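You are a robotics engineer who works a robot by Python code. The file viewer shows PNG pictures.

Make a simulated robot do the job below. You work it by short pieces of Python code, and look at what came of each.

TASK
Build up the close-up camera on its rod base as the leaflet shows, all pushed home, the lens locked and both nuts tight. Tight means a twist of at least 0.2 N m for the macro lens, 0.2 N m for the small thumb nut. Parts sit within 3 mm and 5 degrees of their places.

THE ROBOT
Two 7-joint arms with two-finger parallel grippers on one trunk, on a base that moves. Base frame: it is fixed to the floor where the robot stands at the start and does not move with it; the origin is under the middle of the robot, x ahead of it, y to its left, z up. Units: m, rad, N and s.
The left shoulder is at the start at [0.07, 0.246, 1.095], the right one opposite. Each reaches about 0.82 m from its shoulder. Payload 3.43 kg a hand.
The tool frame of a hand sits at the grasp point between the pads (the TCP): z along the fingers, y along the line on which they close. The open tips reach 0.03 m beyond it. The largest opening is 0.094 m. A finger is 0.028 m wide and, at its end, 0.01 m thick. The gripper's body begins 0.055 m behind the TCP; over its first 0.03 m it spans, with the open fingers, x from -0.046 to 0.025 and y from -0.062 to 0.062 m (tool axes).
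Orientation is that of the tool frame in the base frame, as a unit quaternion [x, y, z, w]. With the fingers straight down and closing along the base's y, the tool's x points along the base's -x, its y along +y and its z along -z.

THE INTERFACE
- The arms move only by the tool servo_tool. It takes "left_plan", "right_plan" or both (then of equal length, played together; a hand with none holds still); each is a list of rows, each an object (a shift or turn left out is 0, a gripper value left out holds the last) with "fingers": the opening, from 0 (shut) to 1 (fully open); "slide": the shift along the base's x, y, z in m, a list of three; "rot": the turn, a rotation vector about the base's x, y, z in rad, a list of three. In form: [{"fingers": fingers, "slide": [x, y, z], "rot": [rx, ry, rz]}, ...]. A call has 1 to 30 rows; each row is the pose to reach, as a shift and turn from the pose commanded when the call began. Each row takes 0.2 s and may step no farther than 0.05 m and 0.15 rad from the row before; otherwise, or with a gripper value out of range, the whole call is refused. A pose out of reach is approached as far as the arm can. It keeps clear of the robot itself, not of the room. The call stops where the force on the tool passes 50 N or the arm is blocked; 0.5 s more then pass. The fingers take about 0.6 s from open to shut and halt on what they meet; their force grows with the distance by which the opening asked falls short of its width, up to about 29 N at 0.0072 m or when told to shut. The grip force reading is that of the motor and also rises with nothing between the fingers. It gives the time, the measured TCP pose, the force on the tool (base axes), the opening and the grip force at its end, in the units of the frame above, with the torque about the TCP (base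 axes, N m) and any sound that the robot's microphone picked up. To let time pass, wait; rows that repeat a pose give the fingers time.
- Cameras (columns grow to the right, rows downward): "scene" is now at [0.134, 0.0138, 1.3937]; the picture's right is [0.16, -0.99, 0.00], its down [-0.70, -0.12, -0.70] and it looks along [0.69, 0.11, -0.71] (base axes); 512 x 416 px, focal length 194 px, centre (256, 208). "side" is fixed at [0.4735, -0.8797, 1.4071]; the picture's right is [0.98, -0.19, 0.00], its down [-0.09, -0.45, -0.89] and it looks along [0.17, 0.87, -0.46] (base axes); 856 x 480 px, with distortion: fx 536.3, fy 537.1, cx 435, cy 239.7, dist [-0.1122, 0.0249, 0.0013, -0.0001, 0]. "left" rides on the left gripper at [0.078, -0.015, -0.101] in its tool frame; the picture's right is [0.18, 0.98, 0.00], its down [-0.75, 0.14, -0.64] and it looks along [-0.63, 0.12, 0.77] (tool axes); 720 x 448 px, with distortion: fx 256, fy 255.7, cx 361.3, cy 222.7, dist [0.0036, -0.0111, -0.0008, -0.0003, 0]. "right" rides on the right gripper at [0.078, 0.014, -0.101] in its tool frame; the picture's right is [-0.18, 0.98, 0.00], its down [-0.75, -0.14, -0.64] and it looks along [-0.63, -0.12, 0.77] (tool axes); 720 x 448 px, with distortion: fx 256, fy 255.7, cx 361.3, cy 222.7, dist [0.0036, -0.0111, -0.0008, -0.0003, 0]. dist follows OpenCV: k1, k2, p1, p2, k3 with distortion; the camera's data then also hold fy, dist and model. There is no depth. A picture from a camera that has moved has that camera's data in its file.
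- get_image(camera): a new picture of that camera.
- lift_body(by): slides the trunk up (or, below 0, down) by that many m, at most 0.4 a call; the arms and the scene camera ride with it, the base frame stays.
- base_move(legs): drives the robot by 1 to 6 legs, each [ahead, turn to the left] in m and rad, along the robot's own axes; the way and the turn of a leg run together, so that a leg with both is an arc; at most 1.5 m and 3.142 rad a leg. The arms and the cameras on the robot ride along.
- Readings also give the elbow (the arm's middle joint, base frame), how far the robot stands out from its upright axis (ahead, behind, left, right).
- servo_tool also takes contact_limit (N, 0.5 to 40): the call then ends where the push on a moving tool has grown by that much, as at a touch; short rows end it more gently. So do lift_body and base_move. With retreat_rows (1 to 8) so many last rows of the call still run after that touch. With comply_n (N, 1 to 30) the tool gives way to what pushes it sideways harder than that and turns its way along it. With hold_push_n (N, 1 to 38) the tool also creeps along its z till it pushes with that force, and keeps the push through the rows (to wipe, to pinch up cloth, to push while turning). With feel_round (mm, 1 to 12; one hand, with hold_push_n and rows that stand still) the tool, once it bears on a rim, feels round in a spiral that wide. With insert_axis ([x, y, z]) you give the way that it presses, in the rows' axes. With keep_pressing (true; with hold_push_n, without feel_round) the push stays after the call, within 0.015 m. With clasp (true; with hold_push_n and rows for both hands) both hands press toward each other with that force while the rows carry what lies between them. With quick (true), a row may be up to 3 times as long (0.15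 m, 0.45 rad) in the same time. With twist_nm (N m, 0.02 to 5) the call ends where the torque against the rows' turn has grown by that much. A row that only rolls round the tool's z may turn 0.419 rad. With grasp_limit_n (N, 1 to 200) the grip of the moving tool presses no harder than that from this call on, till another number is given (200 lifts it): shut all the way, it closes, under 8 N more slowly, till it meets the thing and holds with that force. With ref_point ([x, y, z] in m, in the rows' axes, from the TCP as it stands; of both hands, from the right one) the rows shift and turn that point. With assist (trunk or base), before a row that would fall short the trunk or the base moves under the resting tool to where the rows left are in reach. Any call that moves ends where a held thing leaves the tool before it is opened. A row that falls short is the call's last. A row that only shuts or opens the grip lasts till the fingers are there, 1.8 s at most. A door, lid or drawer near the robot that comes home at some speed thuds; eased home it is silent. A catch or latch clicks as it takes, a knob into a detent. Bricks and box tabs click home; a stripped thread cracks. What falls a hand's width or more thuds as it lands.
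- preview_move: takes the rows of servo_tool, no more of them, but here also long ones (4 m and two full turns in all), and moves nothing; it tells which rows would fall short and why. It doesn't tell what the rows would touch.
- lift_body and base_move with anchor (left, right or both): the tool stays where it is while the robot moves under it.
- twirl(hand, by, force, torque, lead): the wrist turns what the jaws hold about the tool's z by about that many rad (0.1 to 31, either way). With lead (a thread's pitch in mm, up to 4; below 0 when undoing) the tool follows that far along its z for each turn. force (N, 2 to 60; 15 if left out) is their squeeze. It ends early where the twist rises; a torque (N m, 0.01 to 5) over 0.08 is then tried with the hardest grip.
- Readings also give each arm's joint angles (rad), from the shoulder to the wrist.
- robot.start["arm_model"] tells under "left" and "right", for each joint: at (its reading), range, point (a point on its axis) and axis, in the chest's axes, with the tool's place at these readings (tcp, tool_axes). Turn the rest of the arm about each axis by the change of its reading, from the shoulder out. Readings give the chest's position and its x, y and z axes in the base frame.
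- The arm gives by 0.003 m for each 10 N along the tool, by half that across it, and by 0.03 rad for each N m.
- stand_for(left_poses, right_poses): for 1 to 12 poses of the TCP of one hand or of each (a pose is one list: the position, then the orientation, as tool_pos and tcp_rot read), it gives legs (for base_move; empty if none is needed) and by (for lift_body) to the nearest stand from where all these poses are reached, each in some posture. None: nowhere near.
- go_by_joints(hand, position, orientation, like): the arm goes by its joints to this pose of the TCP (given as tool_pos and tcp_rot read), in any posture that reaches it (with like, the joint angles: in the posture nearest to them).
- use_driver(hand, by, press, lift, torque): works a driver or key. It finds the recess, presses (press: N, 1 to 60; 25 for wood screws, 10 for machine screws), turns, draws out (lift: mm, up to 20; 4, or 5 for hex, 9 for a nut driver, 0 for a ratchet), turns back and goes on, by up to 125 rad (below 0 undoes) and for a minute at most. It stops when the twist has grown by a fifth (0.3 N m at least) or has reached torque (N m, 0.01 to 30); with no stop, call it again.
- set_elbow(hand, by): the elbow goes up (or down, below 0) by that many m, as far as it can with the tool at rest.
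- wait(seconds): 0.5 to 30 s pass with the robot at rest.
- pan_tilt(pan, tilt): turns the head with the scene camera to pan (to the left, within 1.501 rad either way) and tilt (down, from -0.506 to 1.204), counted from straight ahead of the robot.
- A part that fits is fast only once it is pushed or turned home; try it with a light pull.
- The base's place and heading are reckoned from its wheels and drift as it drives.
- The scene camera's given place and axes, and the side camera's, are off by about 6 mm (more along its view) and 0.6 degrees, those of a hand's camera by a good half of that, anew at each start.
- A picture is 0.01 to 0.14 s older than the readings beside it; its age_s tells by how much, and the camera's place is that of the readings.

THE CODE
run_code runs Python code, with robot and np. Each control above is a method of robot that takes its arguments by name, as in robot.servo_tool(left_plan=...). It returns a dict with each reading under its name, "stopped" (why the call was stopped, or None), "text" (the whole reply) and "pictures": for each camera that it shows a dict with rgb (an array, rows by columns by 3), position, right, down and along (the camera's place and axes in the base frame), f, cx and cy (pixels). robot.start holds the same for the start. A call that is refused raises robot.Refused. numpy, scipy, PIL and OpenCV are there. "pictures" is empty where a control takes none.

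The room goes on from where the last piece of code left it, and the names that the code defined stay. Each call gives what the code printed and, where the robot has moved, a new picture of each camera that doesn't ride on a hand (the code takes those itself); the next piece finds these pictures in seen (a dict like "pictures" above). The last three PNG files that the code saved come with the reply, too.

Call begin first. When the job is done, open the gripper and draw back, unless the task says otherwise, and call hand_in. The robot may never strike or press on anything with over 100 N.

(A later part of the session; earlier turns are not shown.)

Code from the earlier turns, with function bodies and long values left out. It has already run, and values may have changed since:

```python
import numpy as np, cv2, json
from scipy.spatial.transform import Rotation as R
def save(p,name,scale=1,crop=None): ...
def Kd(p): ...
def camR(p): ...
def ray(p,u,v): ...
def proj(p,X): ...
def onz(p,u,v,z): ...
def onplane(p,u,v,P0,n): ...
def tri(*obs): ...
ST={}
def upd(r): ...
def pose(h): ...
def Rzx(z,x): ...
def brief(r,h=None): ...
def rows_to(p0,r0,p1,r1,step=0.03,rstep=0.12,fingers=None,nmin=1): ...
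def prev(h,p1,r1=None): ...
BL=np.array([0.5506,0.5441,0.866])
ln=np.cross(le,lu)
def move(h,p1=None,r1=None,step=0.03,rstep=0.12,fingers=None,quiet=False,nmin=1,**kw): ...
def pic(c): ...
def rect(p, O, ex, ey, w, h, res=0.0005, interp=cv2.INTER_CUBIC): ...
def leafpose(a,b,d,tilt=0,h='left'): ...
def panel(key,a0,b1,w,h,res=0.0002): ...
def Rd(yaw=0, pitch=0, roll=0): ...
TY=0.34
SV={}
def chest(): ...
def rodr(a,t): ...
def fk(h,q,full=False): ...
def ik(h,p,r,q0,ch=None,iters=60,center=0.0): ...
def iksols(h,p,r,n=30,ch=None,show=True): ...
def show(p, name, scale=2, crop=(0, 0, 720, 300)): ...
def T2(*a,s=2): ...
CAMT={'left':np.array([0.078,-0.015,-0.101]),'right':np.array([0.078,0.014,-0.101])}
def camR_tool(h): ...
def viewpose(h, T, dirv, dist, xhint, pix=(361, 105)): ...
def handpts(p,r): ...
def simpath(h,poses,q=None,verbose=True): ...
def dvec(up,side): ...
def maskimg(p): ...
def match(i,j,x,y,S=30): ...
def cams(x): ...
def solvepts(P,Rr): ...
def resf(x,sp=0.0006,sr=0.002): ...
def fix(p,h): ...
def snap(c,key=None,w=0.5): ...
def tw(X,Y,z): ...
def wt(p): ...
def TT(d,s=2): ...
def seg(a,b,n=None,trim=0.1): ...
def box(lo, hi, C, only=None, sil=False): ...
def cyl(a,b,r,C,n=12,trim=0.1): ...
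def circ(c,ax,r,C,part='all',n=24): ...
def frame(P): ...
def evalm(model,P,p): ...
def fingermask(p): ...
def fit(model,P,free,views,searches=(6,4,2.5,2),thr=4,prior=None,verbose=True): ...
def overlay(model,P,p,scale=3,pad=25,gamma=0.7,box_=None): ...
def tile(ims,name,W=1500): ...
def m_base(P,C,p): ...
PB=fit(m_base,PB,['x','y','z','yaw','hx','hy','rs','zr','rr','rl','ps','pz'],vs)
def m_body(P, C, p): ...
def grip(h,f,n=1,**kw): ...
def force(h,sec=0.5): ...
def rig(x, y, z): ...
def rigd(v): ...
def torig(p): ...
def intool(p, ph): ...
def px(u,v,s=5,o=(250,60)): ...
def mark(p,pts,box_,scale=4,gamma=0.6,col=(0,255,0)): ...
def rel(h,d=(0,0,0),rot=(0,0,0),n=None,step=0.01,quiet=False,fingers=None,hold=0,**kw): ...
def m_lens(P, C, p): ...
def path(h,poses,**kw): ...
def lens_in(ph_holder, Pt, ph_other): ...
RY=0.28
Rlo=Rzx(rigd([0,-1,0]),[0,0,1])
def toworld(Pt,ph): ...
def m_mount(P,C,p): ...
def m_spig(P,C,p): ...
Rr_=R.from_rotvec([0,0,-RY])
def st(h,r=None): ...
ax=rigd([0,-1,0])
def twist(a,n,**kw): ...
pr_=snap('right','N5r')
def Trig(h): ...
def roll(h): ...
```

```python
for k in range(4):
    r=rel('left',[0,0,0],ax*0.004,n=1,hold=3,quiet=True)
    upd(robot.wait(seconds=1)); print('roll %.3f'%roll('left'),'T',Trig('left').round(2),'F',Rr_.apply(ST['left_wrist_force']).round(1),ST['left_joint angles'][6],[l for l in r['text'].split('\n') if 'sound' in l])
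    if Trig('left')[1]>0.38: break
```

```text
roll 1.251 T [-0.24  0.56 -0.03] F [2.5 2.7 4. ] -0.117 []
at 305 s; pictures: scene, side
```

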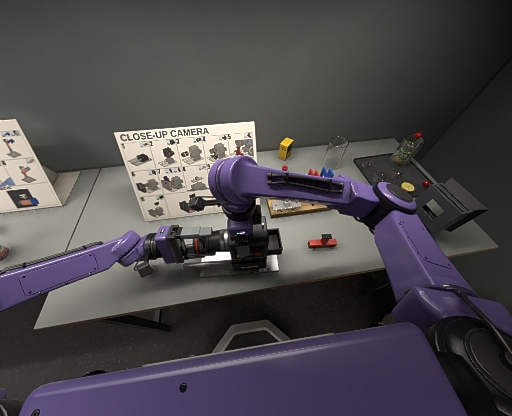

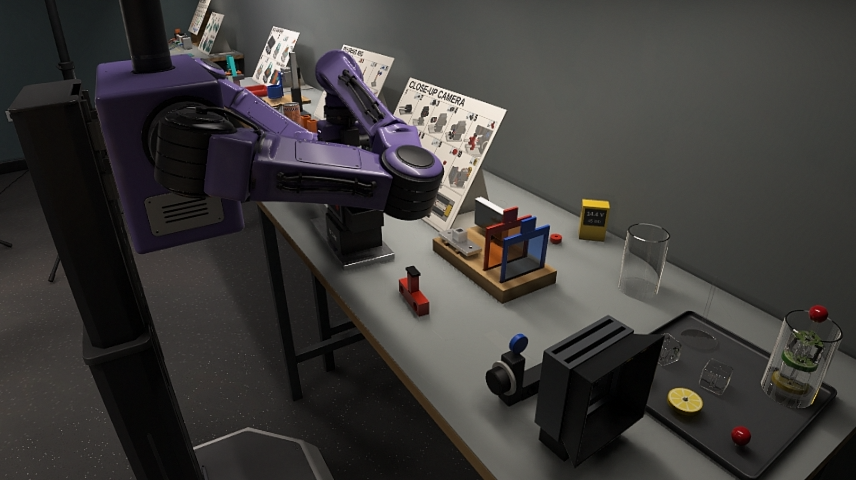

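```python
r=grip('left',0.72); upd(robot.wait(seconds=0.5)); st('left')
r=rel('left',[0,0,0],ax*0.08,n=4,hold=2,quiet=True,twist_nm=0.15); st('left')
r=rel('left',[0,0,0],-ax*0.6,n=6,quiet=True,twist_nm=0.3); st('left')
r=rel('left',rigd([0,0.07,0]),step=0.01,quiet=True,contact_limit=5); st('left')
pr_=snap('right','N6r'); save(mark(pr_,[],(220,0,520,200),4,0.7),'a.png')
```

```text
left rig [-0.0037  0.1211  0.9949] z [ 0.005 -1.     0.009] x [-0.949 -0.002  0.316] F [-0.7  0.1 -0.4] T [0.02 0.01 0.01] op 0.0675
 left rig [-0.0023  0.12    0.9949] z [ 0.003 -1.     0.004] x [-0.975 -0.002  0.222] F [ 0.5 -0.2 -0.1] T [0.03 0.   0.  ] op 0.0675
 left rig [-0.0031  0.12    0.9945] z [ 0.003 -1.     0.   ] x [-0.681 -0.002  0.732] F [-0.2 -0.9 -0.3] T [-0.02  0.02  0.02] op 0.0675
 left rig [-0.0024  0.1892  0.9943] z [ 0.003 -1.     0.   ] x [-0.681 -0.002  0.732] F [-0.3  0.2  0.2] T [ 0.    0.   -0.04] op 0.0675
at 314 s; pictures: scene, side, a.png
```

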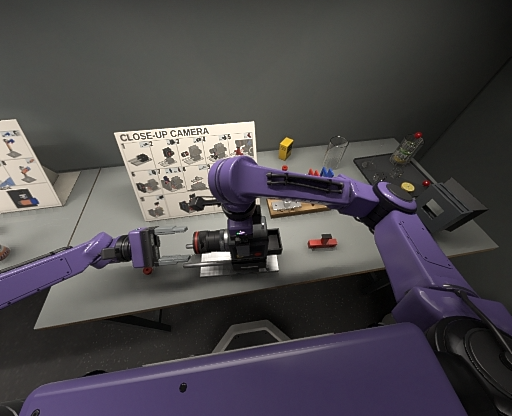

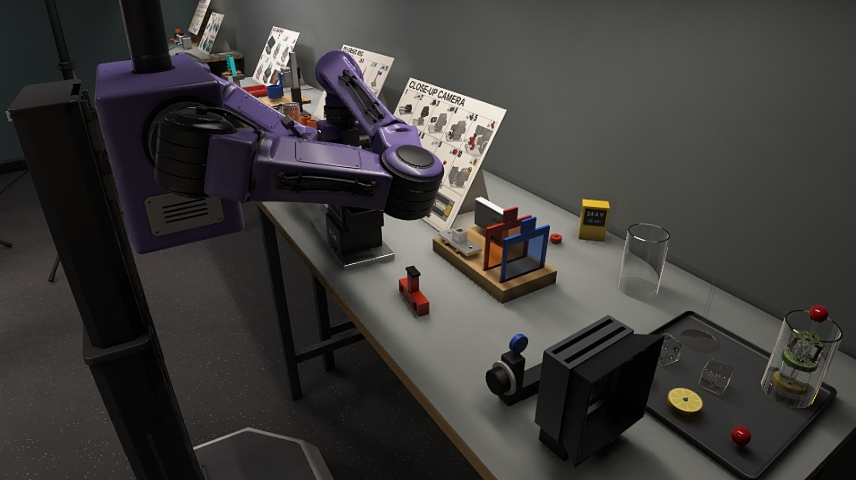

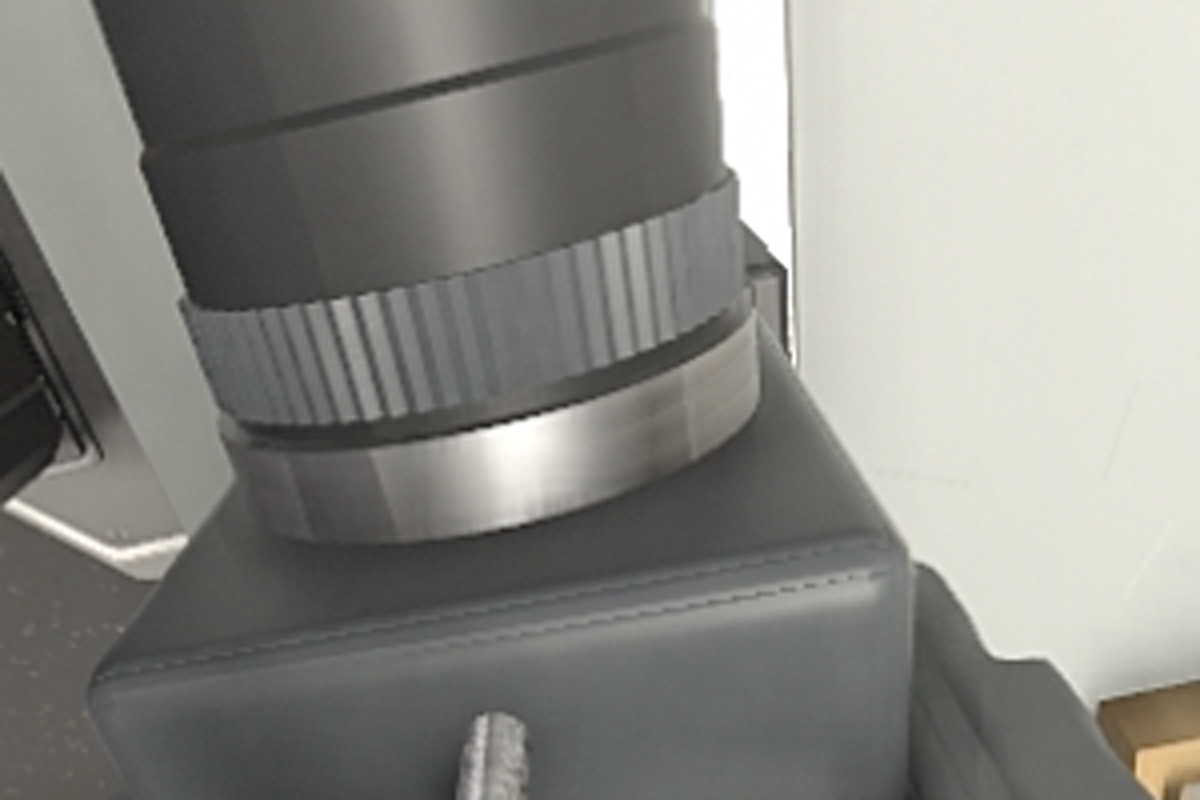

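```python
path('left',[(rig(0,0.24,1.02),pose('left')[1]),(rig(0,0.30,1.12),Rlo)],fingers=1.0)
grip('right',1.0); rel('right',[0,0,0.095],step=0.02,quiet=True)
path('right',[(rig(0,-0.01,1.13),Rd(RY+np.pi)),(rig(0,-0.1,1.14),Rd(RY+np.pi/2))])
PS=[(np.array([0.66,-0.2,1.09]),Rd(TY+0.4)),(np.array([0.70,-0.25,1.0]),Rd(TY))]
simpath('right',PS)
path('right',PS); show(snap('right','F1'),'a.png')
path('right',[(np.array([0.70,-0.30,1.07]),Rd(TY)),(np.array([0.70,-0.335,1.07]),Rd(TY))]); show(snap('right','F2'),'b.png')
```

```text
t=316.7 stop=None
  left p=[0.413, 0.4347, 1.1187] q=[0.567, -0.423, 0.564, 0.426] F=[1.1, 0.6, 0.5] T=[0.02, -0.01, -0.03] op=0.0932 g=0.0 j=[1.805, 1.67, 1.161, 1.974, 0.41, -1.564, 1.88]
  >> left joints allow a turn about the tool's z of: [4.887, -1.047]
   elbow [0.0299, 0.58, 1.1747] rig [-0.0006  0.3009  1.1187]
t=325.6 stop=None
  right p=[0.5228, 0.0521, 1.1384] q=[0.799, -0.601, 0.001, -0.001] F=[0.7, -1.1, -0.2] T=[0.02, -0.01, 0.0] op=0.0939 g=0.0 j=[2.363, 0.808, 1.241, 2.171, -0.417, -1.819, 0.309]
  >> right joints allow a turn about the tool's z of: [3.142, -4.189]
   elbow [0.503, -0.2869, 1.334] rig [-0.0008 -0.0972  1.1384]
[ 0.66 -0.2   1.09] q [ 2.28  1.53  1.12  2.01 -0.62 -2.26  0.9 ] m 0.29 e 0.000 leaf 0.201 zmin 1.060 elb [ 0.42 -0.42  1.2 ]
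[ 0.7  -0.25  1.  ] q [ 2.    1.57  1.15  1.86 -0.94 -1.93  0.91] m 0.52 e 0.000 leaf 0.157 zmin 0.970 elb [ 0.41 -0.42  1.19]
t=329.7 stop=None
  right p=[0.6989, -0.2506, 1.0006] q=[-0.167, 0.986, -0.001, -0.002] F=[0.2, -0.3, 0.2] T=[-0.03, -0.02, -0.01] op=0.0939 g=0.1 j=[2.477, 1.567, 0.679, 1.861, -0.934, -1.937, 0.922]
  >> right joints allow a turn about the tool's z of: [2.094, -3.84]
   elbow [0.4124, -0.422, 1.1858] rig [ 0.0848 -0.4367  1.0006]
t=332.6 stop=None
  right p=[0.7014, -0.3367, 1.0704] q=[-0.169, 0.986, 0.0, 0.002] F=[-0.6, -0.2, 0.0] T=[0.01, -0.01, 0.02] op=0.0939 g=0.0 j=[2.583, 1.695, 0.853, 1.717, -0.74, -2.384, 0.951]
  >> right joints allow a turn about the tool's z of: [2.094, -4.014]
   elbow [0.3902, -0.43, 1.1641] rig [ 0.0634 -0.5202  1.0704]
at 333 s; pictures: scene, side, a.png, b.png
```

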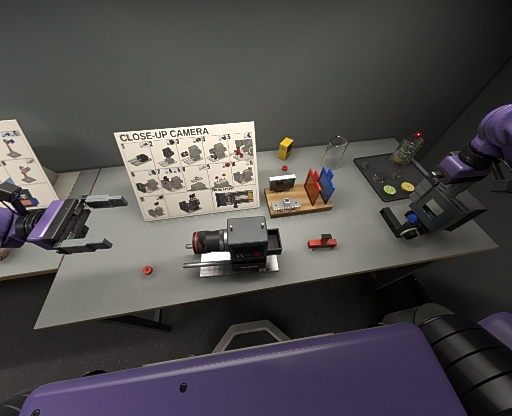

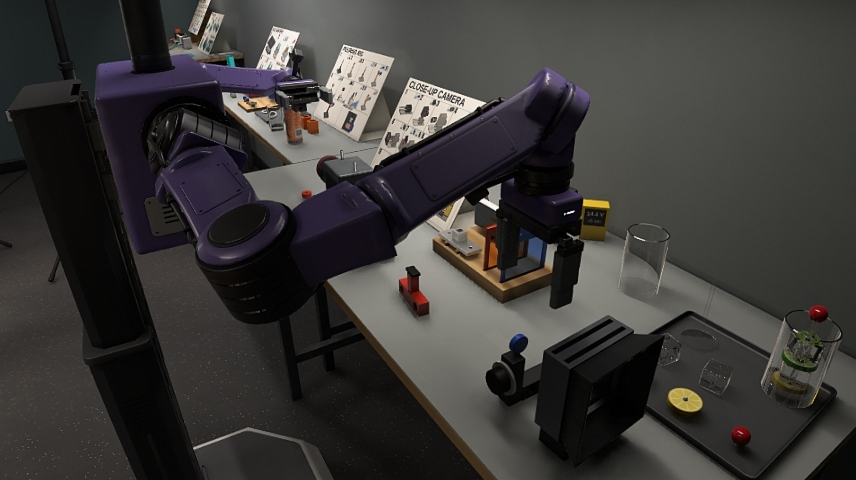

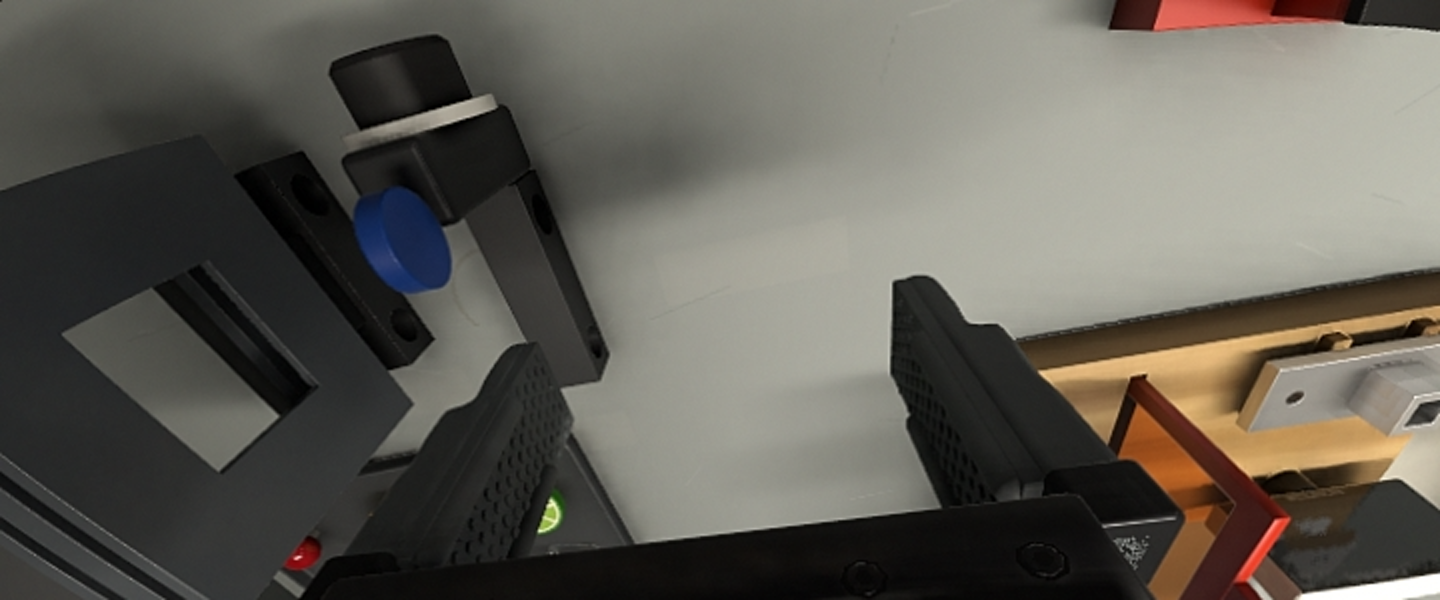

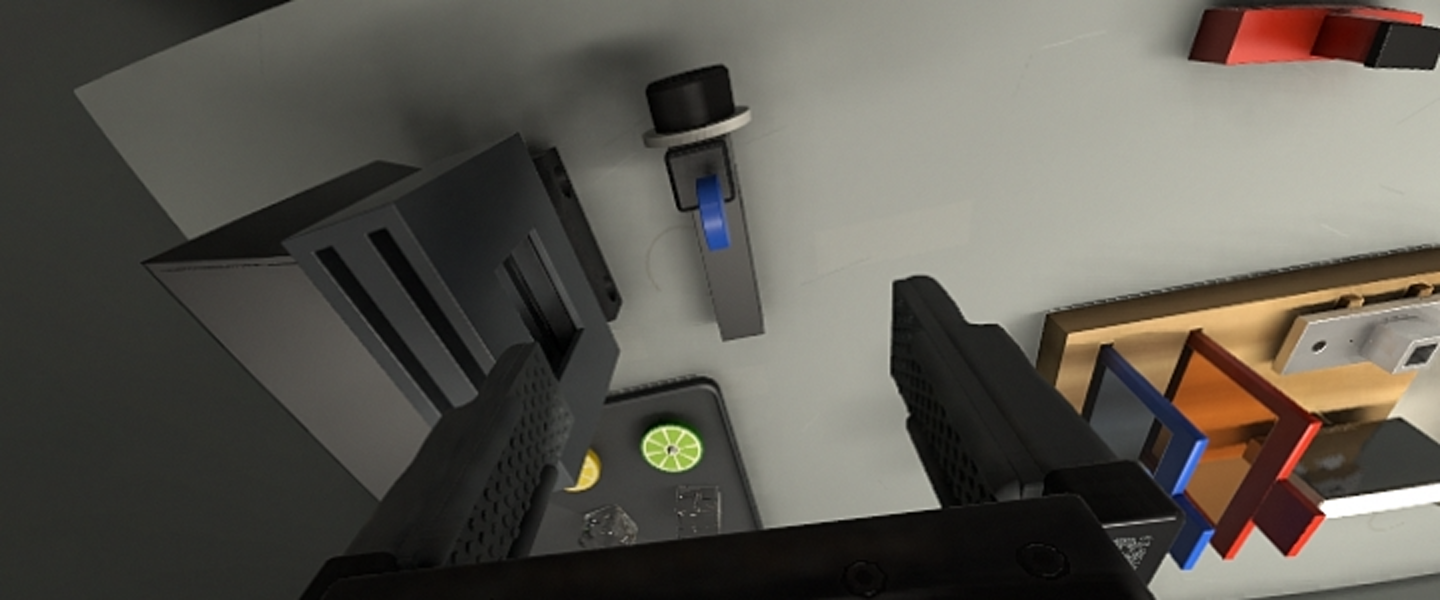

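```python
o=TT(dict(endL=[('F1',600,380),('F2',763,333),('C1',479,992-604)],endR=[('F2',722,340),('C1',448,994-604)],endLb=[('F1',609,355)]*1+[('C0',389,466)],
 hN=[('F1',542,213),('C1',436,874-604),('C0',240,477)],hF=[('F1',596,343),('C0',363,464)],
 twNL=[('F1',415,143),('F2',723,142)],twFL=[('F1',452,222),('F2',731,199),('C1',356,890-604)],twNR=[('F1',345,158),('F2',667,151)],
 gear=[('F1',402,240),('F2',713,213),('C1',320,906-604),('C0',115,473)],knob=[('F1',388,50),('F2',686,75)]))
```

```text
endL world [ 0.766  -0.3008  0.8926] table [ 0.6219 -0.5391  0.8926] [1.9, 1.0, 1.2]
endR world [ 0.777  -0.3247  0.8871] table [ 0.6243 -0.5652  0.8871] [0.1, 0.1]
endLb world [ 0.7692 -0.2997  0.8637] table [ 0.6252 -0.5391  0.8637] [0.1, 0.1]
hN world [ 0.6834 -0.2998  0.9403] table [ 0.5443 -0.5105  0.9403] [8.4, 14.7, 19.7]
hF world [ 0.7562 -0.304   0.8758] table [ 0.6115 -0.5388  0.8758] [0.1, 0.1]
twNL world [ 0.6653 -0.3412  0.9375] table [ 0.5134 -0.5435  0.9375] [1.1, 1.1]
twFL world [ 0.6851 -0.3347  0.9377] table [ 0.5343 -0.544   0.9377] [1.3, 0.8, 0.5]
twNR world [ 0.6724 -0.3628  0.9357] table [ 0.5129 -0.5663  0.9357] [1.3, 1.3]
gear world [ 0.6871 -0.3416  0.9542] table [ 0.5338 -0.5512  0.9542] [0.5, 0.7, 0.5, 0.7]
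knob world [ 0.6485 -0.3598  0.9062] table [ 0.4914 -0.5555  0.9062] [0.9, 0.9]
at 333 s; pictures: none, as the robot has not moved
```

```python
def m_ff(P,C,p):
    hy=P['hy']
    L=box([-0.044,-hy,-P['hb']],[P['bx'],hy,P['ht']],C)
    L=[l for l in L if not np.allclose(l[0][:,0],-0.044)]
    # hide bar points behind tower crudely
    L=[(l[0],l[1],l[2]&(l[0][:,0]>-0.02 if C[0]<-0.045 and abs(C[1])<0.04 else True)) for l in L]
    L+=box([P['t0'],-hy,-P['hb']],[-0.045,hy,P['tz']],C,only=['z+','x+y'])
    for s in(-1,1):
        side=np.sign(C[1])
        if abs(C[1])>0.03: L+=circ([s*0.03,side*hy,0],[0,1,0],P['hr'],C,n=12)
    side=np.sign(C[1]-P['gy'])
    L+=circ([P['gx'],P['gy']+side*P['gt'],P['gz']],[0,1,0],P['gr'],C,n=16)+circ([P['gx'],P['gy']-side*P['gt'],P['gz']],[0,1,0],P['gr'],C,'near',n=16)
    L+=circ([P['wx'],0,P['kz']],[1,0,0],P['wr'],C,'near',n=20)+circ([P['wx']-0.003,0,P['kz']],[1,0,0],P['wr'],C,'near',n=20)
    L+=cyl([P['wx']-0.006,0,P['kz']],[P['kx'],0,P['kz']],P['kr'],C,n=4)+circ([P['kx'],0,P['kz']],[1,0,0],P['kr']-0.001,C,'near',n=20)
    return L
c=tw(0.580,-0.553,0.8755)
PF=dict(x=c[0],y=c[1],z=c[2],yaw=TY+0.025,hy=0.0125,hb=0.014,ht=0.014,bx=0.045,t0=-0.069,tz=0.062,hr=0.008,gx=-0.046,gy=0.002,gz=0.079,gr=0.014,gt=0.004,wx=-0.069,wr=0.024,kz=0.035,kx=-0.088,kr=0.018)
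vs=[SV[k] for k in('C0','C1','F1','F2')]
PF=fit(m_ff,PF,['x','y','z','yaw'],vs,searches=(4,3))
PF=fit(m_ff,PF,['x','y','z','yaw','hy','hb','ht','t0','tz','gx','gy','gz','gr','gt','wx','wr','kz','kx','kr'],vs,searches=(4,3,2,2),prior={k:0.004 for k in PF if k!='yaw'})
tile([overlay(m_ff,PF,p,4,gamma=0.45,pad=10) for p in vs],'a.png')
```

```text
n [113, 146, 138, 169] mad 0.77 x=0.7315(0.1) y=-0.3279(0.1) z=0.8738(0.2) yaw=0.3676(1.3)
n [105, 149, 150, 163] mad 0.31 x=0.7309(0.1) y=-0.3279(0.1) z=0.8735(0.4) yaw=0.3728(1.4) hy=0.0125(0.1) hb=0.0104(0.5) ht=0.0147(0.5) t0=-0.0693(0.2) tz=0.0652(0.4) gx=-0.0452(0.2) gy=0.0032(0.1) gz=0.0801(0.5) gr=0.0133(0.1) gt=0.0040(0.1) wx=-0.0680(0.1) wr=0.0218(0.4) kz=0.0344(0.5) kx=-0.0873(0.2) kr=0.0177(0.1)
at 333 s; pictures: a.png
```

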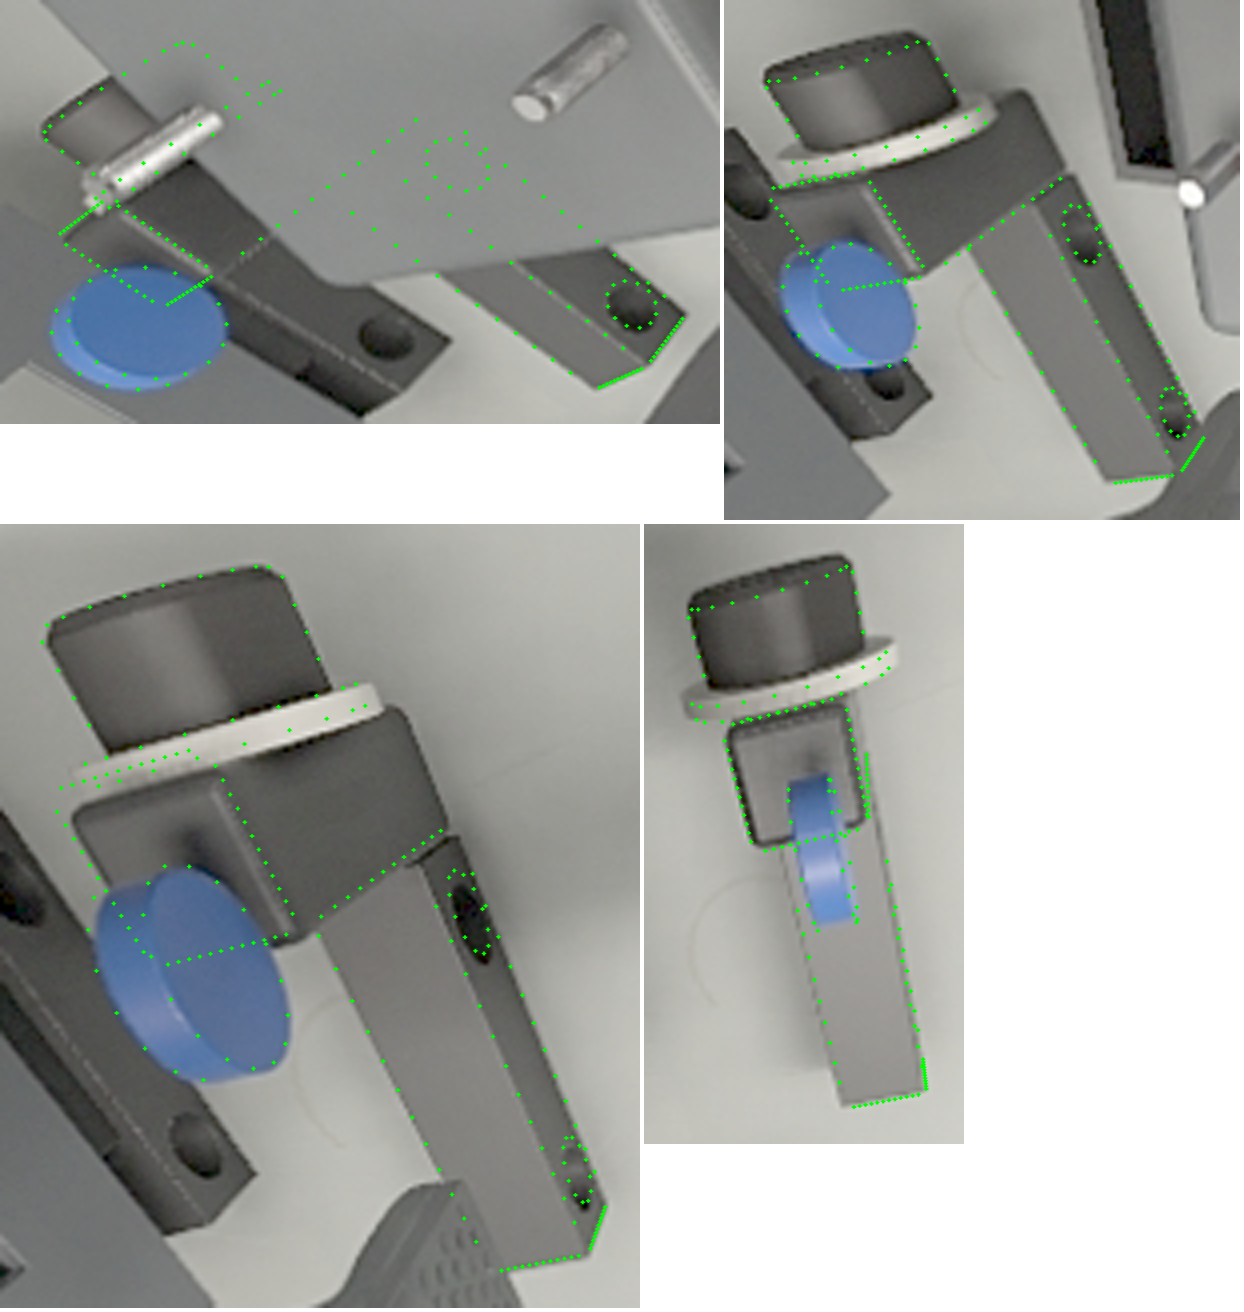

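```python
def surf(lo,hi,d=0.003):
    g=[np.linspace(a,b,max(2,int((b-a)/d)+1)) for a,b in zip(lo,hi)]
    X=np.stack(np.meshgrid(*g,indexing='ij'),-1); m=np.zeros(X.shape[:3],bool); m[[0,-1]]=True; m[:,[0,-1]]=True; m[:,:,[0,-1]]=True
    return X[m]
_hm={}
def handmodel(op,h='right'):
    k=(round(op,3),h)
    if k not in _hm:
        a=op/2; F=[]
        for s in(1,-1):
            f=np.vstack([surf([-.014,a,0.012],[.014,a+.010,0.03],0.002),surf([-.014,a,-0.055],[.014,a+.016,0.012],0.003)]); f[:,1]*=s; F.append(f)
        cy=CAMT[h][1]
        _hm[k]=dict(fingerP=F[0],fingerM=F[1],body=np.vstack([surf([-.046,-.062,-.085],[.025,.062,-.055],0.005),surf([-.046,-.05,-.135],[.04,.05,-.085],0.008)]),
          cam=np.vstack([surf([.058,cy-.022,-.128],[.102,cy+.022,-.083],0.006),surf([.03,cy-.01,-.14],[.08,cy+.01,-.11],0.008)]),wrist=surf([-.045,-.045,-.235],[.045,.045,-.135],0.012))
    return _hm[k]
def sbox(lo,hi):
    c=(np.array(lo)+hi)/2; e=(np.array(hi)-lo)/2
    def f(X): q=np.abs(X-c)-e; return np.linalg.norm(np.maximum(q,0),axis=1)+np.minimum(q.max(1),0)
    return f
def scyl(a,b,r):
    a=np.array(a,float);b=np.array(b,float); L=np.linalg.norm(b-a); d=(b-a)/L
    def f(X):
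        t=(X-a)@d; q=np.c_[np.linalg.norm(X-a-t[:,None]*d,axis=1)-r,np.abs(t-L/2)-L/2]; return np.linalg.norm(np.maximum(q,0),axis=1)+np.minimum(q.max(1),0)
    return f
ZR=0.911
OB=dict(table=lambda X:X[:,2]-0.862,plate=sbox([-.055,-.09,.86],[.055,.155,.874]),block=sbox([-.045,-.05,.87],[.045,.05,.93]),
 body=sbox([-.04,-.05,.93],[.04,.05,1.045]),pocket=sbox([-.033,-.09,.945],[.033,-.05,.978]),studF=scyl([0,.038,1.04],[0,.038,1.066],.003),studB=scyl([0,-.038,1.04],[0,-.038,1.066],.003),
 mount=scyl([0,.05,.994],[0,.06,.994],.032),lens=scyl([0,.06,.994],[0,.139,.994],.0305),rodN=scyl([-.03,.05,ZR],[-.03,.195,ZR],.0075),rodF=scyl([.03,.05,ZR],[.03,.195,ZR],.0075),
 leaf=lambda X:np.where((X[:,1]>-0.06)&(X[:,2]<1.14),(Rr_.inv().apply(X)+[PB['x'],PB['y'],0]-BL)@ln,1))
def ffobs(y,z=ZR,x=0):
    o=np.array([x,y,z])
    return dict(ffbar=sbox(o+[-.045,-.0125,-.013],o+[.045,.0125,.013]),fftower=sbox(o+[-.069,-.0125,-.013],o+[-.045,.0125,.064]),ffgear=scyl(o+[-.045,-.001,.079],o+[-.045,.007,.079],.0135),ffdisc=scyl(o+[-.073,0,.034],o+[-.069,0,.034],.024),ffknob=scyl(o+[-.089,0,.034],o+[-.073,0,.034],.018))
def clear(p,r,op,obs,h='right',skip=(),top=5,show=True):
    # p,r in rig frame
    out=[]
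    for n,X in handmodel(op,h).items():
        W=p+r.apply(X)
        for m,f in obs.items():
            if (n[:6],m) in skip: continue
            out.append((float(f(W).min()),n,m))
    out.sort()
    if show: print('  ',', '.join('%s/%s %.1f'%(n,m,d*1000) for d,n,m in out[:top]))
    return out[0][0]
def ffgrasp(tilt,depth,flip=False):
    # lower finger edge passes through (-0.069,0.0585); depth = length of that edge past the point
    d=np.array([np.sin(tilt),0,-np.cos(tilt)]); n=np.array([np.cos(tilt),0,np.sin(tilt)])
    tip=np.array([-0.068,0,0.0595])+d*depth+n*0.014
    return tip-d*0.03,Rzx(d,n if flip else -n)
for tilt in(0.35,0.5,0.7):
  for depth in(0.012,0.028):
    g,Rg_=ffgrasp(tilt,depth); print('tilt',tilt,'depth',depth,g)
    for y in(0.0625,0.078,0.12): clear(g+[0,y,ZR],Rg_,0.025,{**OB,**ffobs(y)},skip=[('finger','fftower')],top=4)
```

```text
tilt 0.35 depth 0.012 [-0.061   0.      0.0812]
   fingerM/body -2.4, fingerM/ffdisc 2.6, fingerP/ffdisc 2.6, fingerP/ffgear 5.5
   fingerM/ffdisc 2.6, fingerP/ffdisc 2.6, fingerM/body 3.8, fingerP/ffgear 5.5
   fingerM/ffdisc 2.6, fingerP/ffdisc 2.6, fingerP/ffgear 5.5, fingerM/ffknob 8.7
tilt 0.35 depth 0.028 [-0.0555  0.      0.0662]
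   fingerM/body -7.9, body/body -2.1, fingerM/ffdisc 2.6, fingerP/ffdisc 2.6
   body/body -2.1, fingerM/body -0.5, fingerM/ffdisc 2.6, fingerP/ffdisc 2.6
   fingerM/ffdisc 2.6, fingerP/ffdisc 2.6, fingerP/ffgear 5.5, body/body 8.0
tilt 0.5 depth 0.012 [-0.0643  0.      0.082 ]
   fingerM/body -2.3, fingerM/ffdisc 3.2, fingerP/ffdisc 3.2, fingerP/ffgear 5.5
   fingerM/ffdisc 3.2, fingerP/ffdisc 3.2, fingerP/ffgear 5.5, fingerM/body 5.5
   fingerM/ffdisc 3.2, fingerP/ffdisc 3.2, fingerP/ffgear 5.5, fingerM/ffknob 9.8
tilt 0.5 depth 0.028 [-0.0567  0.      0.068 ]
   fingerM/body -10.0, fingerM/ffdisc 3.2, fingerP/ffdisc 3.2, body/body 5.1
   fingerM/body -0.5, fingerM/ffdisc 3.2, fingerP/ffdisc 3.2, body/body 5.1
   fingerM/ffdisc 3.2, fingerP/ffdisc 3.2, fingerP/ffgear 5.5, body/body 9.5
tilt 0.7 depth 0.012 [-0.0689  0.      0.0823]
   fingerM/body -1.1, fingerM/ffdisc 3.8, fingerP/ffdisc 3.8, fingerP/ffgear 5.5
   fingerM/ffdisc 3.8, fingerP/ffdisc 3.8, fingerP/ffgear 5.5, fingerM/body 5.5
   fingerM/ffdisc 3.8, fingerP/ffdisc 3.8, fingerP/ffgear 5.5, fingerM/ffknob 10.8
tilt 0.7 depth 0.028 [-0.0586  0.      0.07  ]
   fingerM/body -10.0, fingerM/ffdisc 3.9, fingerP/ffdisc 3.9, fingerP/ffgear 5.5
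   fingerM/body 0.1, fingerM/ffdisc 3.9, fingerP/ffdisc 3.9, fingerP/ffgear 5.5
   fingerM/ffdisc 3.9, fingerP/ffdisc 3.9, fingerP/ffgear 5.5, fingerM/lens 8.6
at 333 s; pictures: none, as the robot has not moved
```

```python
o=TT(dict(botN=[('F1',199,135),('F2',519,133),('C1',190,816-604)],botF=[('F1',413,403),('F2',619,349),('C1',341,1000-604),('C0',249,534),('L2',252,232)],
 topNrear=[('F2',392,205),('C1',-5,885-604)],topFrear=[('C1',205,1140-604),('F1',255,612)],winA=[('F1',209,261),('C1',194,902-604),('F2',535,229)],winC=[('F1',221,473),('C1',200,1045-604),('C0',122,578)],
 barN=[('F1',304,152),('F2',555,147),('C1',264,818-604)],barF=[('F1',434,340),('F2',622,301),('C1',360,952-604),('L2',294,172),('C0',272,479)],hN=[('F1',310,194),('C1',268,849-604),('F2',561,180)],hF=[('F1',403,325),('C0',240,477),('L2',245,137),('F2',609,289)],
 hoodbotN=[('F2',377,160),('C1',82,830-604)]))
print(wt(onz(SV['F2'],283/2,243/2,1.015)),wt(onz(SV['F2'],392/2,205/2,1.015)),wt(onz(SV['F2'],142/2,263/2,1.025)))
```

```text
botN world [ 0.6817 -0.4323  0.9022] table [ 0.4985 -0.6349  0.9022] [1.1, 0.8, 0.4]
botF world [ 0.7861 -0.3844  0.9022] table [ 0.613  -0.6245  0.9022] [0.8, 1.5, 0.9, 1.3, 1.5]
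topNrear world [ 0.6904 -0.453   0.9816] table [ 0.4998 -0.6573  0.9816] [3.2, 3.2]
topFrear world [ 0.7929 -0.3873  1.0106] table [ 0.6183 -0.6295  1.0106] [2.4, 2.4]
winA world [ 0.7118 -0.4187  0.9333] table [ 0.5314 -0.6321  0.9333] [1.1, 0.8, 0.4]
winC world [ 0.7862 -0.4329  0.9506] table [ 0.5969 -0.6703  0.9506] [6.3, 5.4, 11.7]
barN world [ 0.694  -0.4274  0.8605] table [ 0.5118 -0.6344  0.8605] [1.3, 1.0, 0.6]
barF world [ 0.7748 -0.3898  0.8624] table [ 0.6005 -0.6259  0.8624] [1.1, 1.5, 1.8, 1.4, 0.4]
hN world [ 0.7067 -0.4219  0.8723] table [ 0.5256 -0.6334  0.8723] [1.2, 0.4, 1.1]
hF world [ 0.7618 -0.3957  0.874 ] table [ 0.5862 -0.6271  0.874 ] [0.5, 0.2, 0.4, 0.6]
hoodbotN world [ 0.7045 -0.5035  0.8948] table [ 0.4962 -0.7096  0.8948] [0.1, 0.1]
[ 0.5018 -0.6741  1.015 ] [ 0.4983 -0.6354  1.015 ] [ 0.4969 -0.7109  1.025 ]
at 333 s; pictures: none, as the robot has not moved
```

```python
def m_mb(P,C,p):
    # origin between holes on rear face, y toward hood
    w=P['w']; L=box([-w,0,P['z0']],[w,P['d'],P['z1']],C,only=['y-','y+z+','z+y+','x-z+','x+z+'])
    L=[(l[0],l[1],l[2]&~((l[0][:,1]>P['d']-1e-6)&(l[0][:,2]<P['z1']-1e-6))) for l in L]
    if C[1]<-0.02:
        L+=[seg(a,b)+(np.ones(12,bool),) for a,b in [([-.045,0,-.013],[.045,0,-.013]),([-.045,0,-.013],[-.045,0,.012]),([.045,0,-.013],[.045,0,.012])]]
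        for s in(-1,1): L+=circ([s*0.03,0,0],[0,1,0],0.008,C,n=12)
        zc=(P['z0']+P['z1'])/2; q=P['win']
        L+=[seg([a*q,0,zc+b*q],[c*q,0,zc+d*q])+(np.ones(12,bool),) for a,b,c,d in[(-1,-1,1,-1),(-1,1,1,1),(-1,-1,-1,1),(1,-1,1,1)]]
    if C[2]>P['z1']:
        for yc in(P['s1'],P['s2']):
            a=P['sw']; b=P['st']
            L+=[seg([x0,yc+y0,P['z1']],[x1,yc+y1,P['z1']],n=n)+(np.ones(n,bool),) for x0,y0,x1,y1,n in[(-a,-b,a,-b,12),(-a,b,a,b,12),(-a,-b,-a,b,2),(a,-b,a,b,2)]]
        L+=[seg([-P['hw'],P['hy'],P['hz']],[P['hw'],P['hy'],P['hz']])+(np.ones(12,bool),)]
    for s in(-1,1):
        if s*C[0]>P['hw']:
            zc=(P['z0']+P['z1'])/2
            L+=[seg([s*P['hw'],P['hy'],P['hz']],[s*P['hw'],P['hy'],2*zc-P['hz']])+(np.ones(12,bool),),seg([s*P['hw'],P['hy'],P['hz']],[s*(w-0.005),P['d'],P['z1']-0.005],n=6)+(np.ones(6,bool),)]
        else:
            L+=[seg([s*P['hw'],P['hy'],P['hz']],[s*P['hw'],P['hy'],0.05])+(np.zeros(12,bool),),seg([s*P['hw'],P['hy'],P['hz']],[s*(w-0.005),P['d'],P['z1']-0.005],n=6)+(np.zeros(6,bool),)]
    return L
c=(o['hN']+o['hF'])/2
PMB=dict(x=c[0],y=c[1],z=0.874,yaw=TY+0.095+np.pi,w=0.0575,z0=0.028,z1=0.141,d=0.039,win=0.026,s1=0.0105,s2=0.0285,sw=0.051,st=0.003,hw=0.066,hy=0.075,hz=0.15)
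vs=[SV[k] for k in('C0','C1','F1','F2','L2')]
PMB=fit(m_mb,PMB,['x','y','z','yaw','w','z0','z1'],vs,searches=(5,3))
PMB=fit(m_mb,PMB,['x','y','z','yaw','w','z0','z1','d','win','s1','s2','sw','st','hw','hy','hz'],vs,searches=(4,3,2),prior={k:0.004 for k in PMB if k!='yaw'})
tile([overlay(m_mb,PMB,p,3,gamma=0.45,pad=10) for p in vs[1:4]],'a.png',1700)
```

```text
n [85, 197, 136, 191, 75] mad 0.58 x=0.7341(0.1) y=-0.4085(0.1) z=0.8742(0.2) yaw=3.5655(1.2) w=0.0588(0.1) z0=0.0275(0.2) z1=0.1409(0.2)
n [79, 193, 138, 199, 70] mad 0.37 x=0.7341(0.1) y=-0.4086(0.1) z=0.8737(0.2) yaw=3.5670(1.6) w=0.0588(0.1) z0=0.0281(0.2) z1=0.1414(0.2) d=0.0398(0.2) win=0.0253(0.1) s1=0.0096(0.2) s2=0.0287(0.2) sw=0.0531(0.1) st=0.0032(0.1) hw=0.0662(0.1) hy=0.0742(0.7) hz=0.1516(0.5)
at 333 s; pictures: a.png
```

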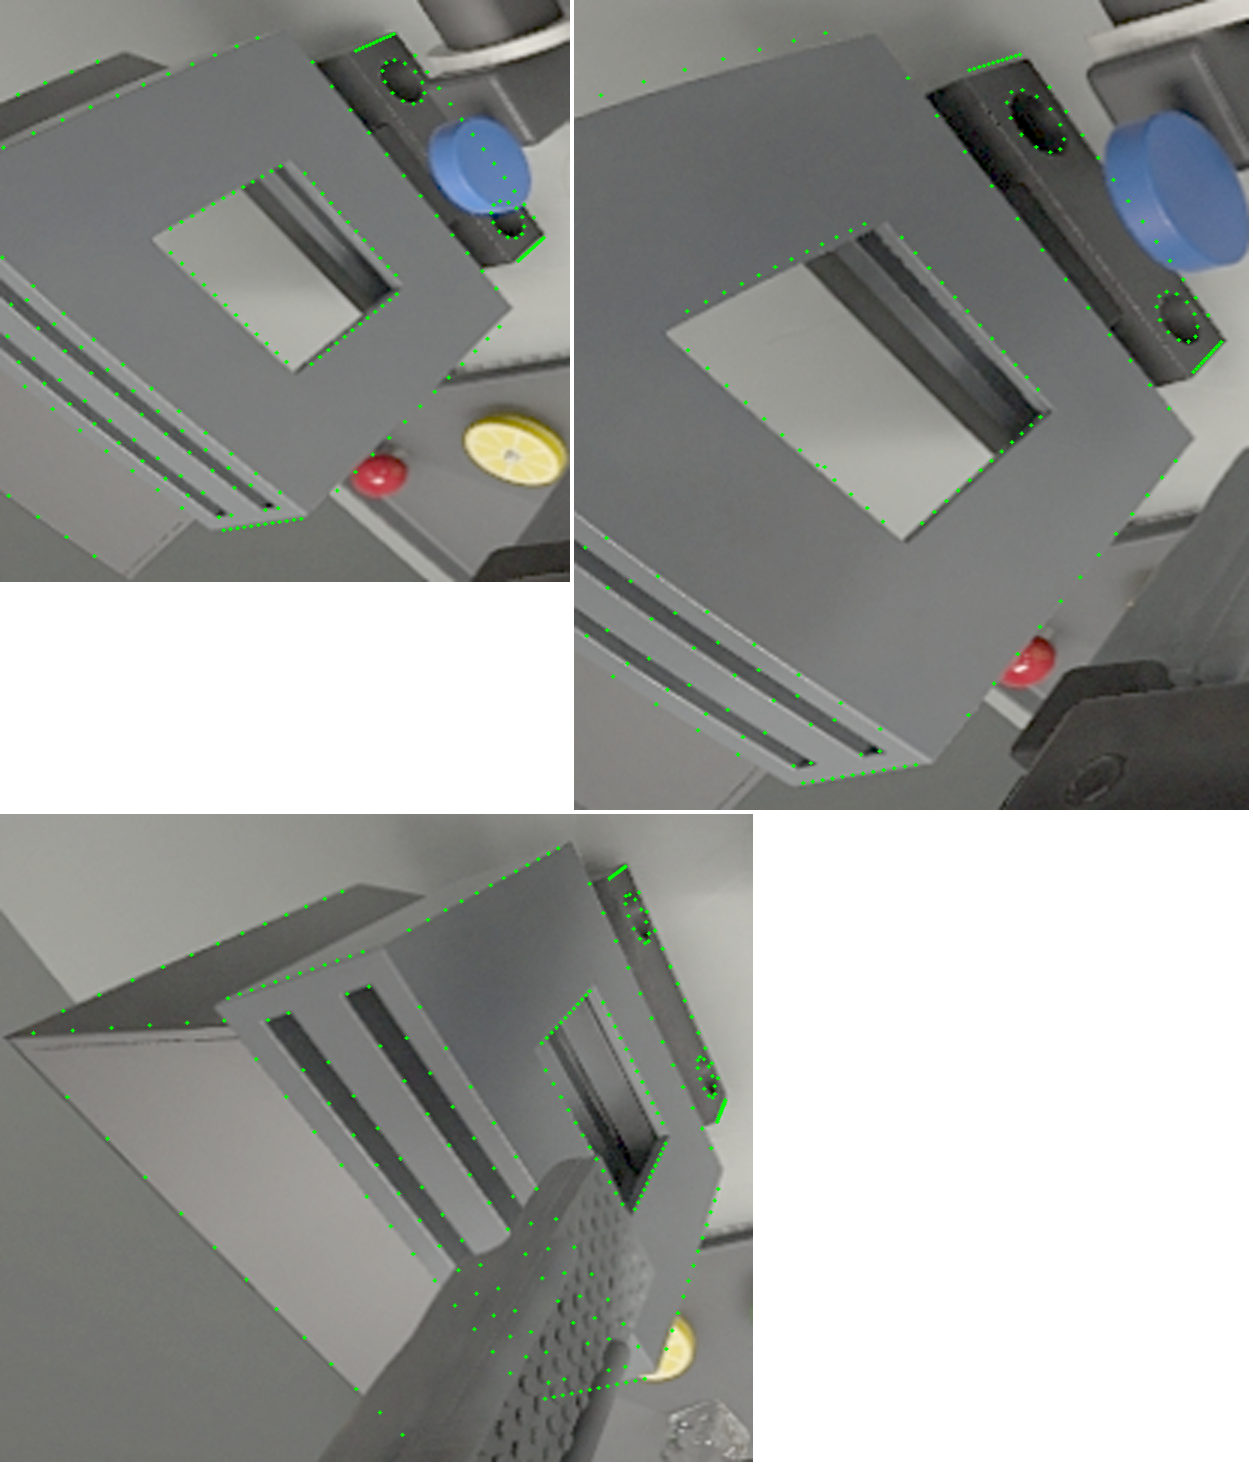

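```python
def mbobs(o=np.zeros(3),Rm=R.identity()):
    def W(f): return lambda X:f(Rm.inv().apply(X-o))
    def hood(X):
        t=np.clip((X[:,1]-0.04)/0.035,0,1); hw=0.054+0.013*t
        q=np.c_[np.abs(X[:,0])-hw,np.abs(X[:,1]-0.0575)-0.0175,np.abs(X[:,2]-0.085)-hw]; return np.linalg.norm(np.maximum(q,0),axis=1)+np.minimum(q.max(1),0)
    return dict(mbstage=W(sbox([-.059,0,.028],[.059,.04,.142])),mbbar=W(sbox([-.045,0,-.013],[.045,.03,.028])),mbhood=W(hood))
g,Rg_=ffgrasp(0.5,0.028)
oF,RF=frame(PF); gw=oF+RF.apply(g); Rgw=RF*Rg_
clear(gw,Rgw,0.05,mbobs(*frame(PMB)))
print(gw,wt(gw))
simpath('right',[(gw-Rgw.apply([0,0,0.07]),Rgw),(gw,Rgw),(gw+[0,0,0.15],Rgw)])
Rrig=R.from_rotvec([0,0,RY])
for y in(0.0625,0.22):
    pw=rig(*(g+[0,y,ZR])); prev('right',pw,Rrig*Rg_)
print(robot.stand_for(right_poses=[list(rig(*(g+[0,y,ZR])))+list((Rrig*Rg_).as_quat()) for y in(0.0625,0.22)]+[list(gw)+list(Rgw.as_quat())])['text'])
```

```text
body/mbstage 15.2, fingerM/mbstage 36.0, fingerM/mbbar 43.3, body/mbhood 55.2, wrist/mbstage 66.0
[ 0.6781 -0.3485  0.9414] [ 0.523  -0.5547  0.9414]
[ 0.647 -0.361  1.003] q [ 2.06  2.26  1.27  2.11 -1.26 -1.55  0.29] m 0.30 e 0.000 leaf 0.229 zmin 0.970 elb [ 0.24 -0.43  1.1 ]
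[ 0.678 -0.349  0.941] q [ 1.73  2.08  1.25  2.02 -1.38 -1.1   0.2 ] m 0.34 e 0.000 leaf 0.170 zmin 0.908 elb [ 0.27 -0.45  1.16]
[ 0.678 -0.349  1.091] q [ 1.68  2.06  1.71  2.02 -1.02 -1.56  0.39] m 0.47 e 0.000 leaf 0.243 zmin 1.058 elb [ 0.27 -0.45  1.18]
right hand would fall short: row 7, 8, 9, 10, 11, 12, 13 (row 7: joint 4 at its end (1 is at the shoulder); short by 0.047 m and 0.035 rad; another posture of the arm reaches the last pose; with assist the robot looks for a place from which the rows are in reach)
every row is in reach
legs: []
by: 0.0
at 333 s; pictures: scene, side
```

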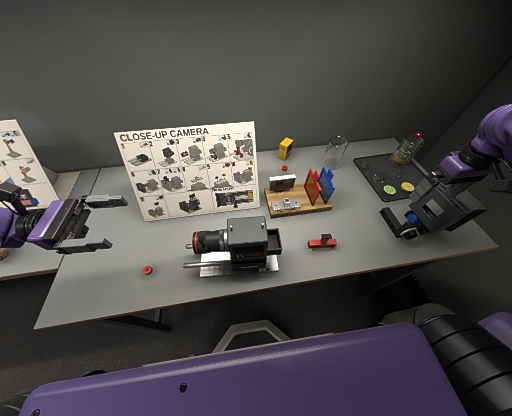

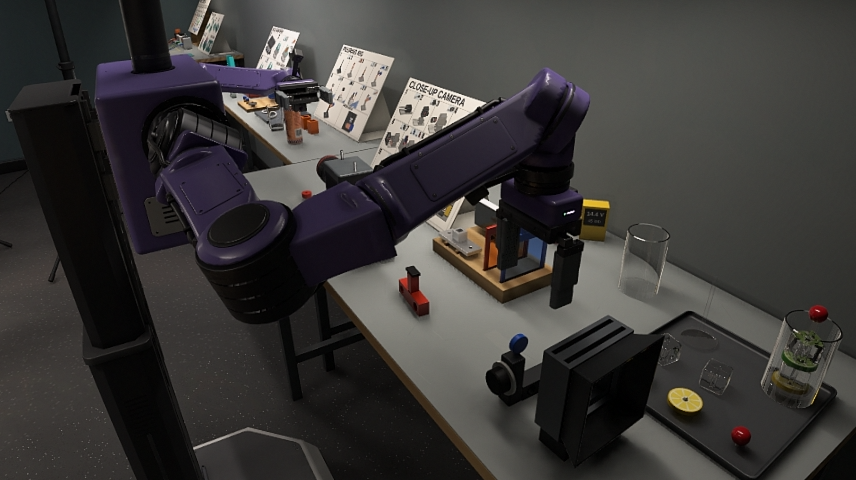

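```python
r=upd(robot.base_move(legs=[[-0.07,0]])); brief(r); print(ST['robot x, y, heading'],ST['chest position'])
pre=gw-Rgw.apply([0,0,0.075])
path('right',[(pre+[0,0,0.05],Rgw),(pre,Rgw)],fingers=0.55)
p=snap('right','F3')
PF2=fit(m_ff,PF,['x','y','yaw'],[p],searches=(6,4,2)); PMB2=fit(m_mb,PMB,['x','y','yaw'],[p],searches=(6,4,2))
tile([overlay(m_ff,PF2,p,4,gamma=0.45,pad=40)],'a.png')
```

```text
t=334.8 stop=None
  left p=[0.3489, 0.412, 1.1189] q=[0.566, -0.423, 0.564, 0.427] F=[0.9, -0.3, 0.5] T=[0.0, 0.03, -0.04] op=0.0932 g=0.0 j=[1.813, 1.669, 1.152, 1.972, 0.412, -1.564, 1.878]
  right p=[0.6369, -0.3585, 1.0691] q=[-0.169, 0.986, -0.001, 0.001] F=[0.4, 0.7, 0.7] T=[0.03, 0.02, 0.01] op=0.0939 g=0.1 j=[2.583, 1.693, 0.853, 1.717, -0.74, -2.384, 0.951]
[0.0757, 0.0275, 0.335] [0.0767, 0.0265, 1.1842]
t=337.2 stop=None
  right p=[0.644, -0.3606, 1.0093] q=[-0.18, 0.953, 0.045, 0.241] F=[-0.8, -0.1, -1.5] T=[-0.02, 0.01, 0.06] op=0.0513 g=0.0 j=[2.585, 2.159, 0.904, 1.96, -1.344, -1.784, 0.435]
  >> right joints allow a turn about the tool's z of: [2.618, -3.491]
   elbow [0.2503, -0.4402, 1.0574] rig [ 0.0016 -0.5273  1.0093]
n [156] mad 0.47 x=0.7326(0.1) y=-0.3283(0.1) yaw=0.3644(1.4)
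n [123] mad 0.27 x=0.7360(0.1) y=-0.4082(0.1) yaw=3.5640(1.5)
at 338 s; pictures: scene, side, a.png
```

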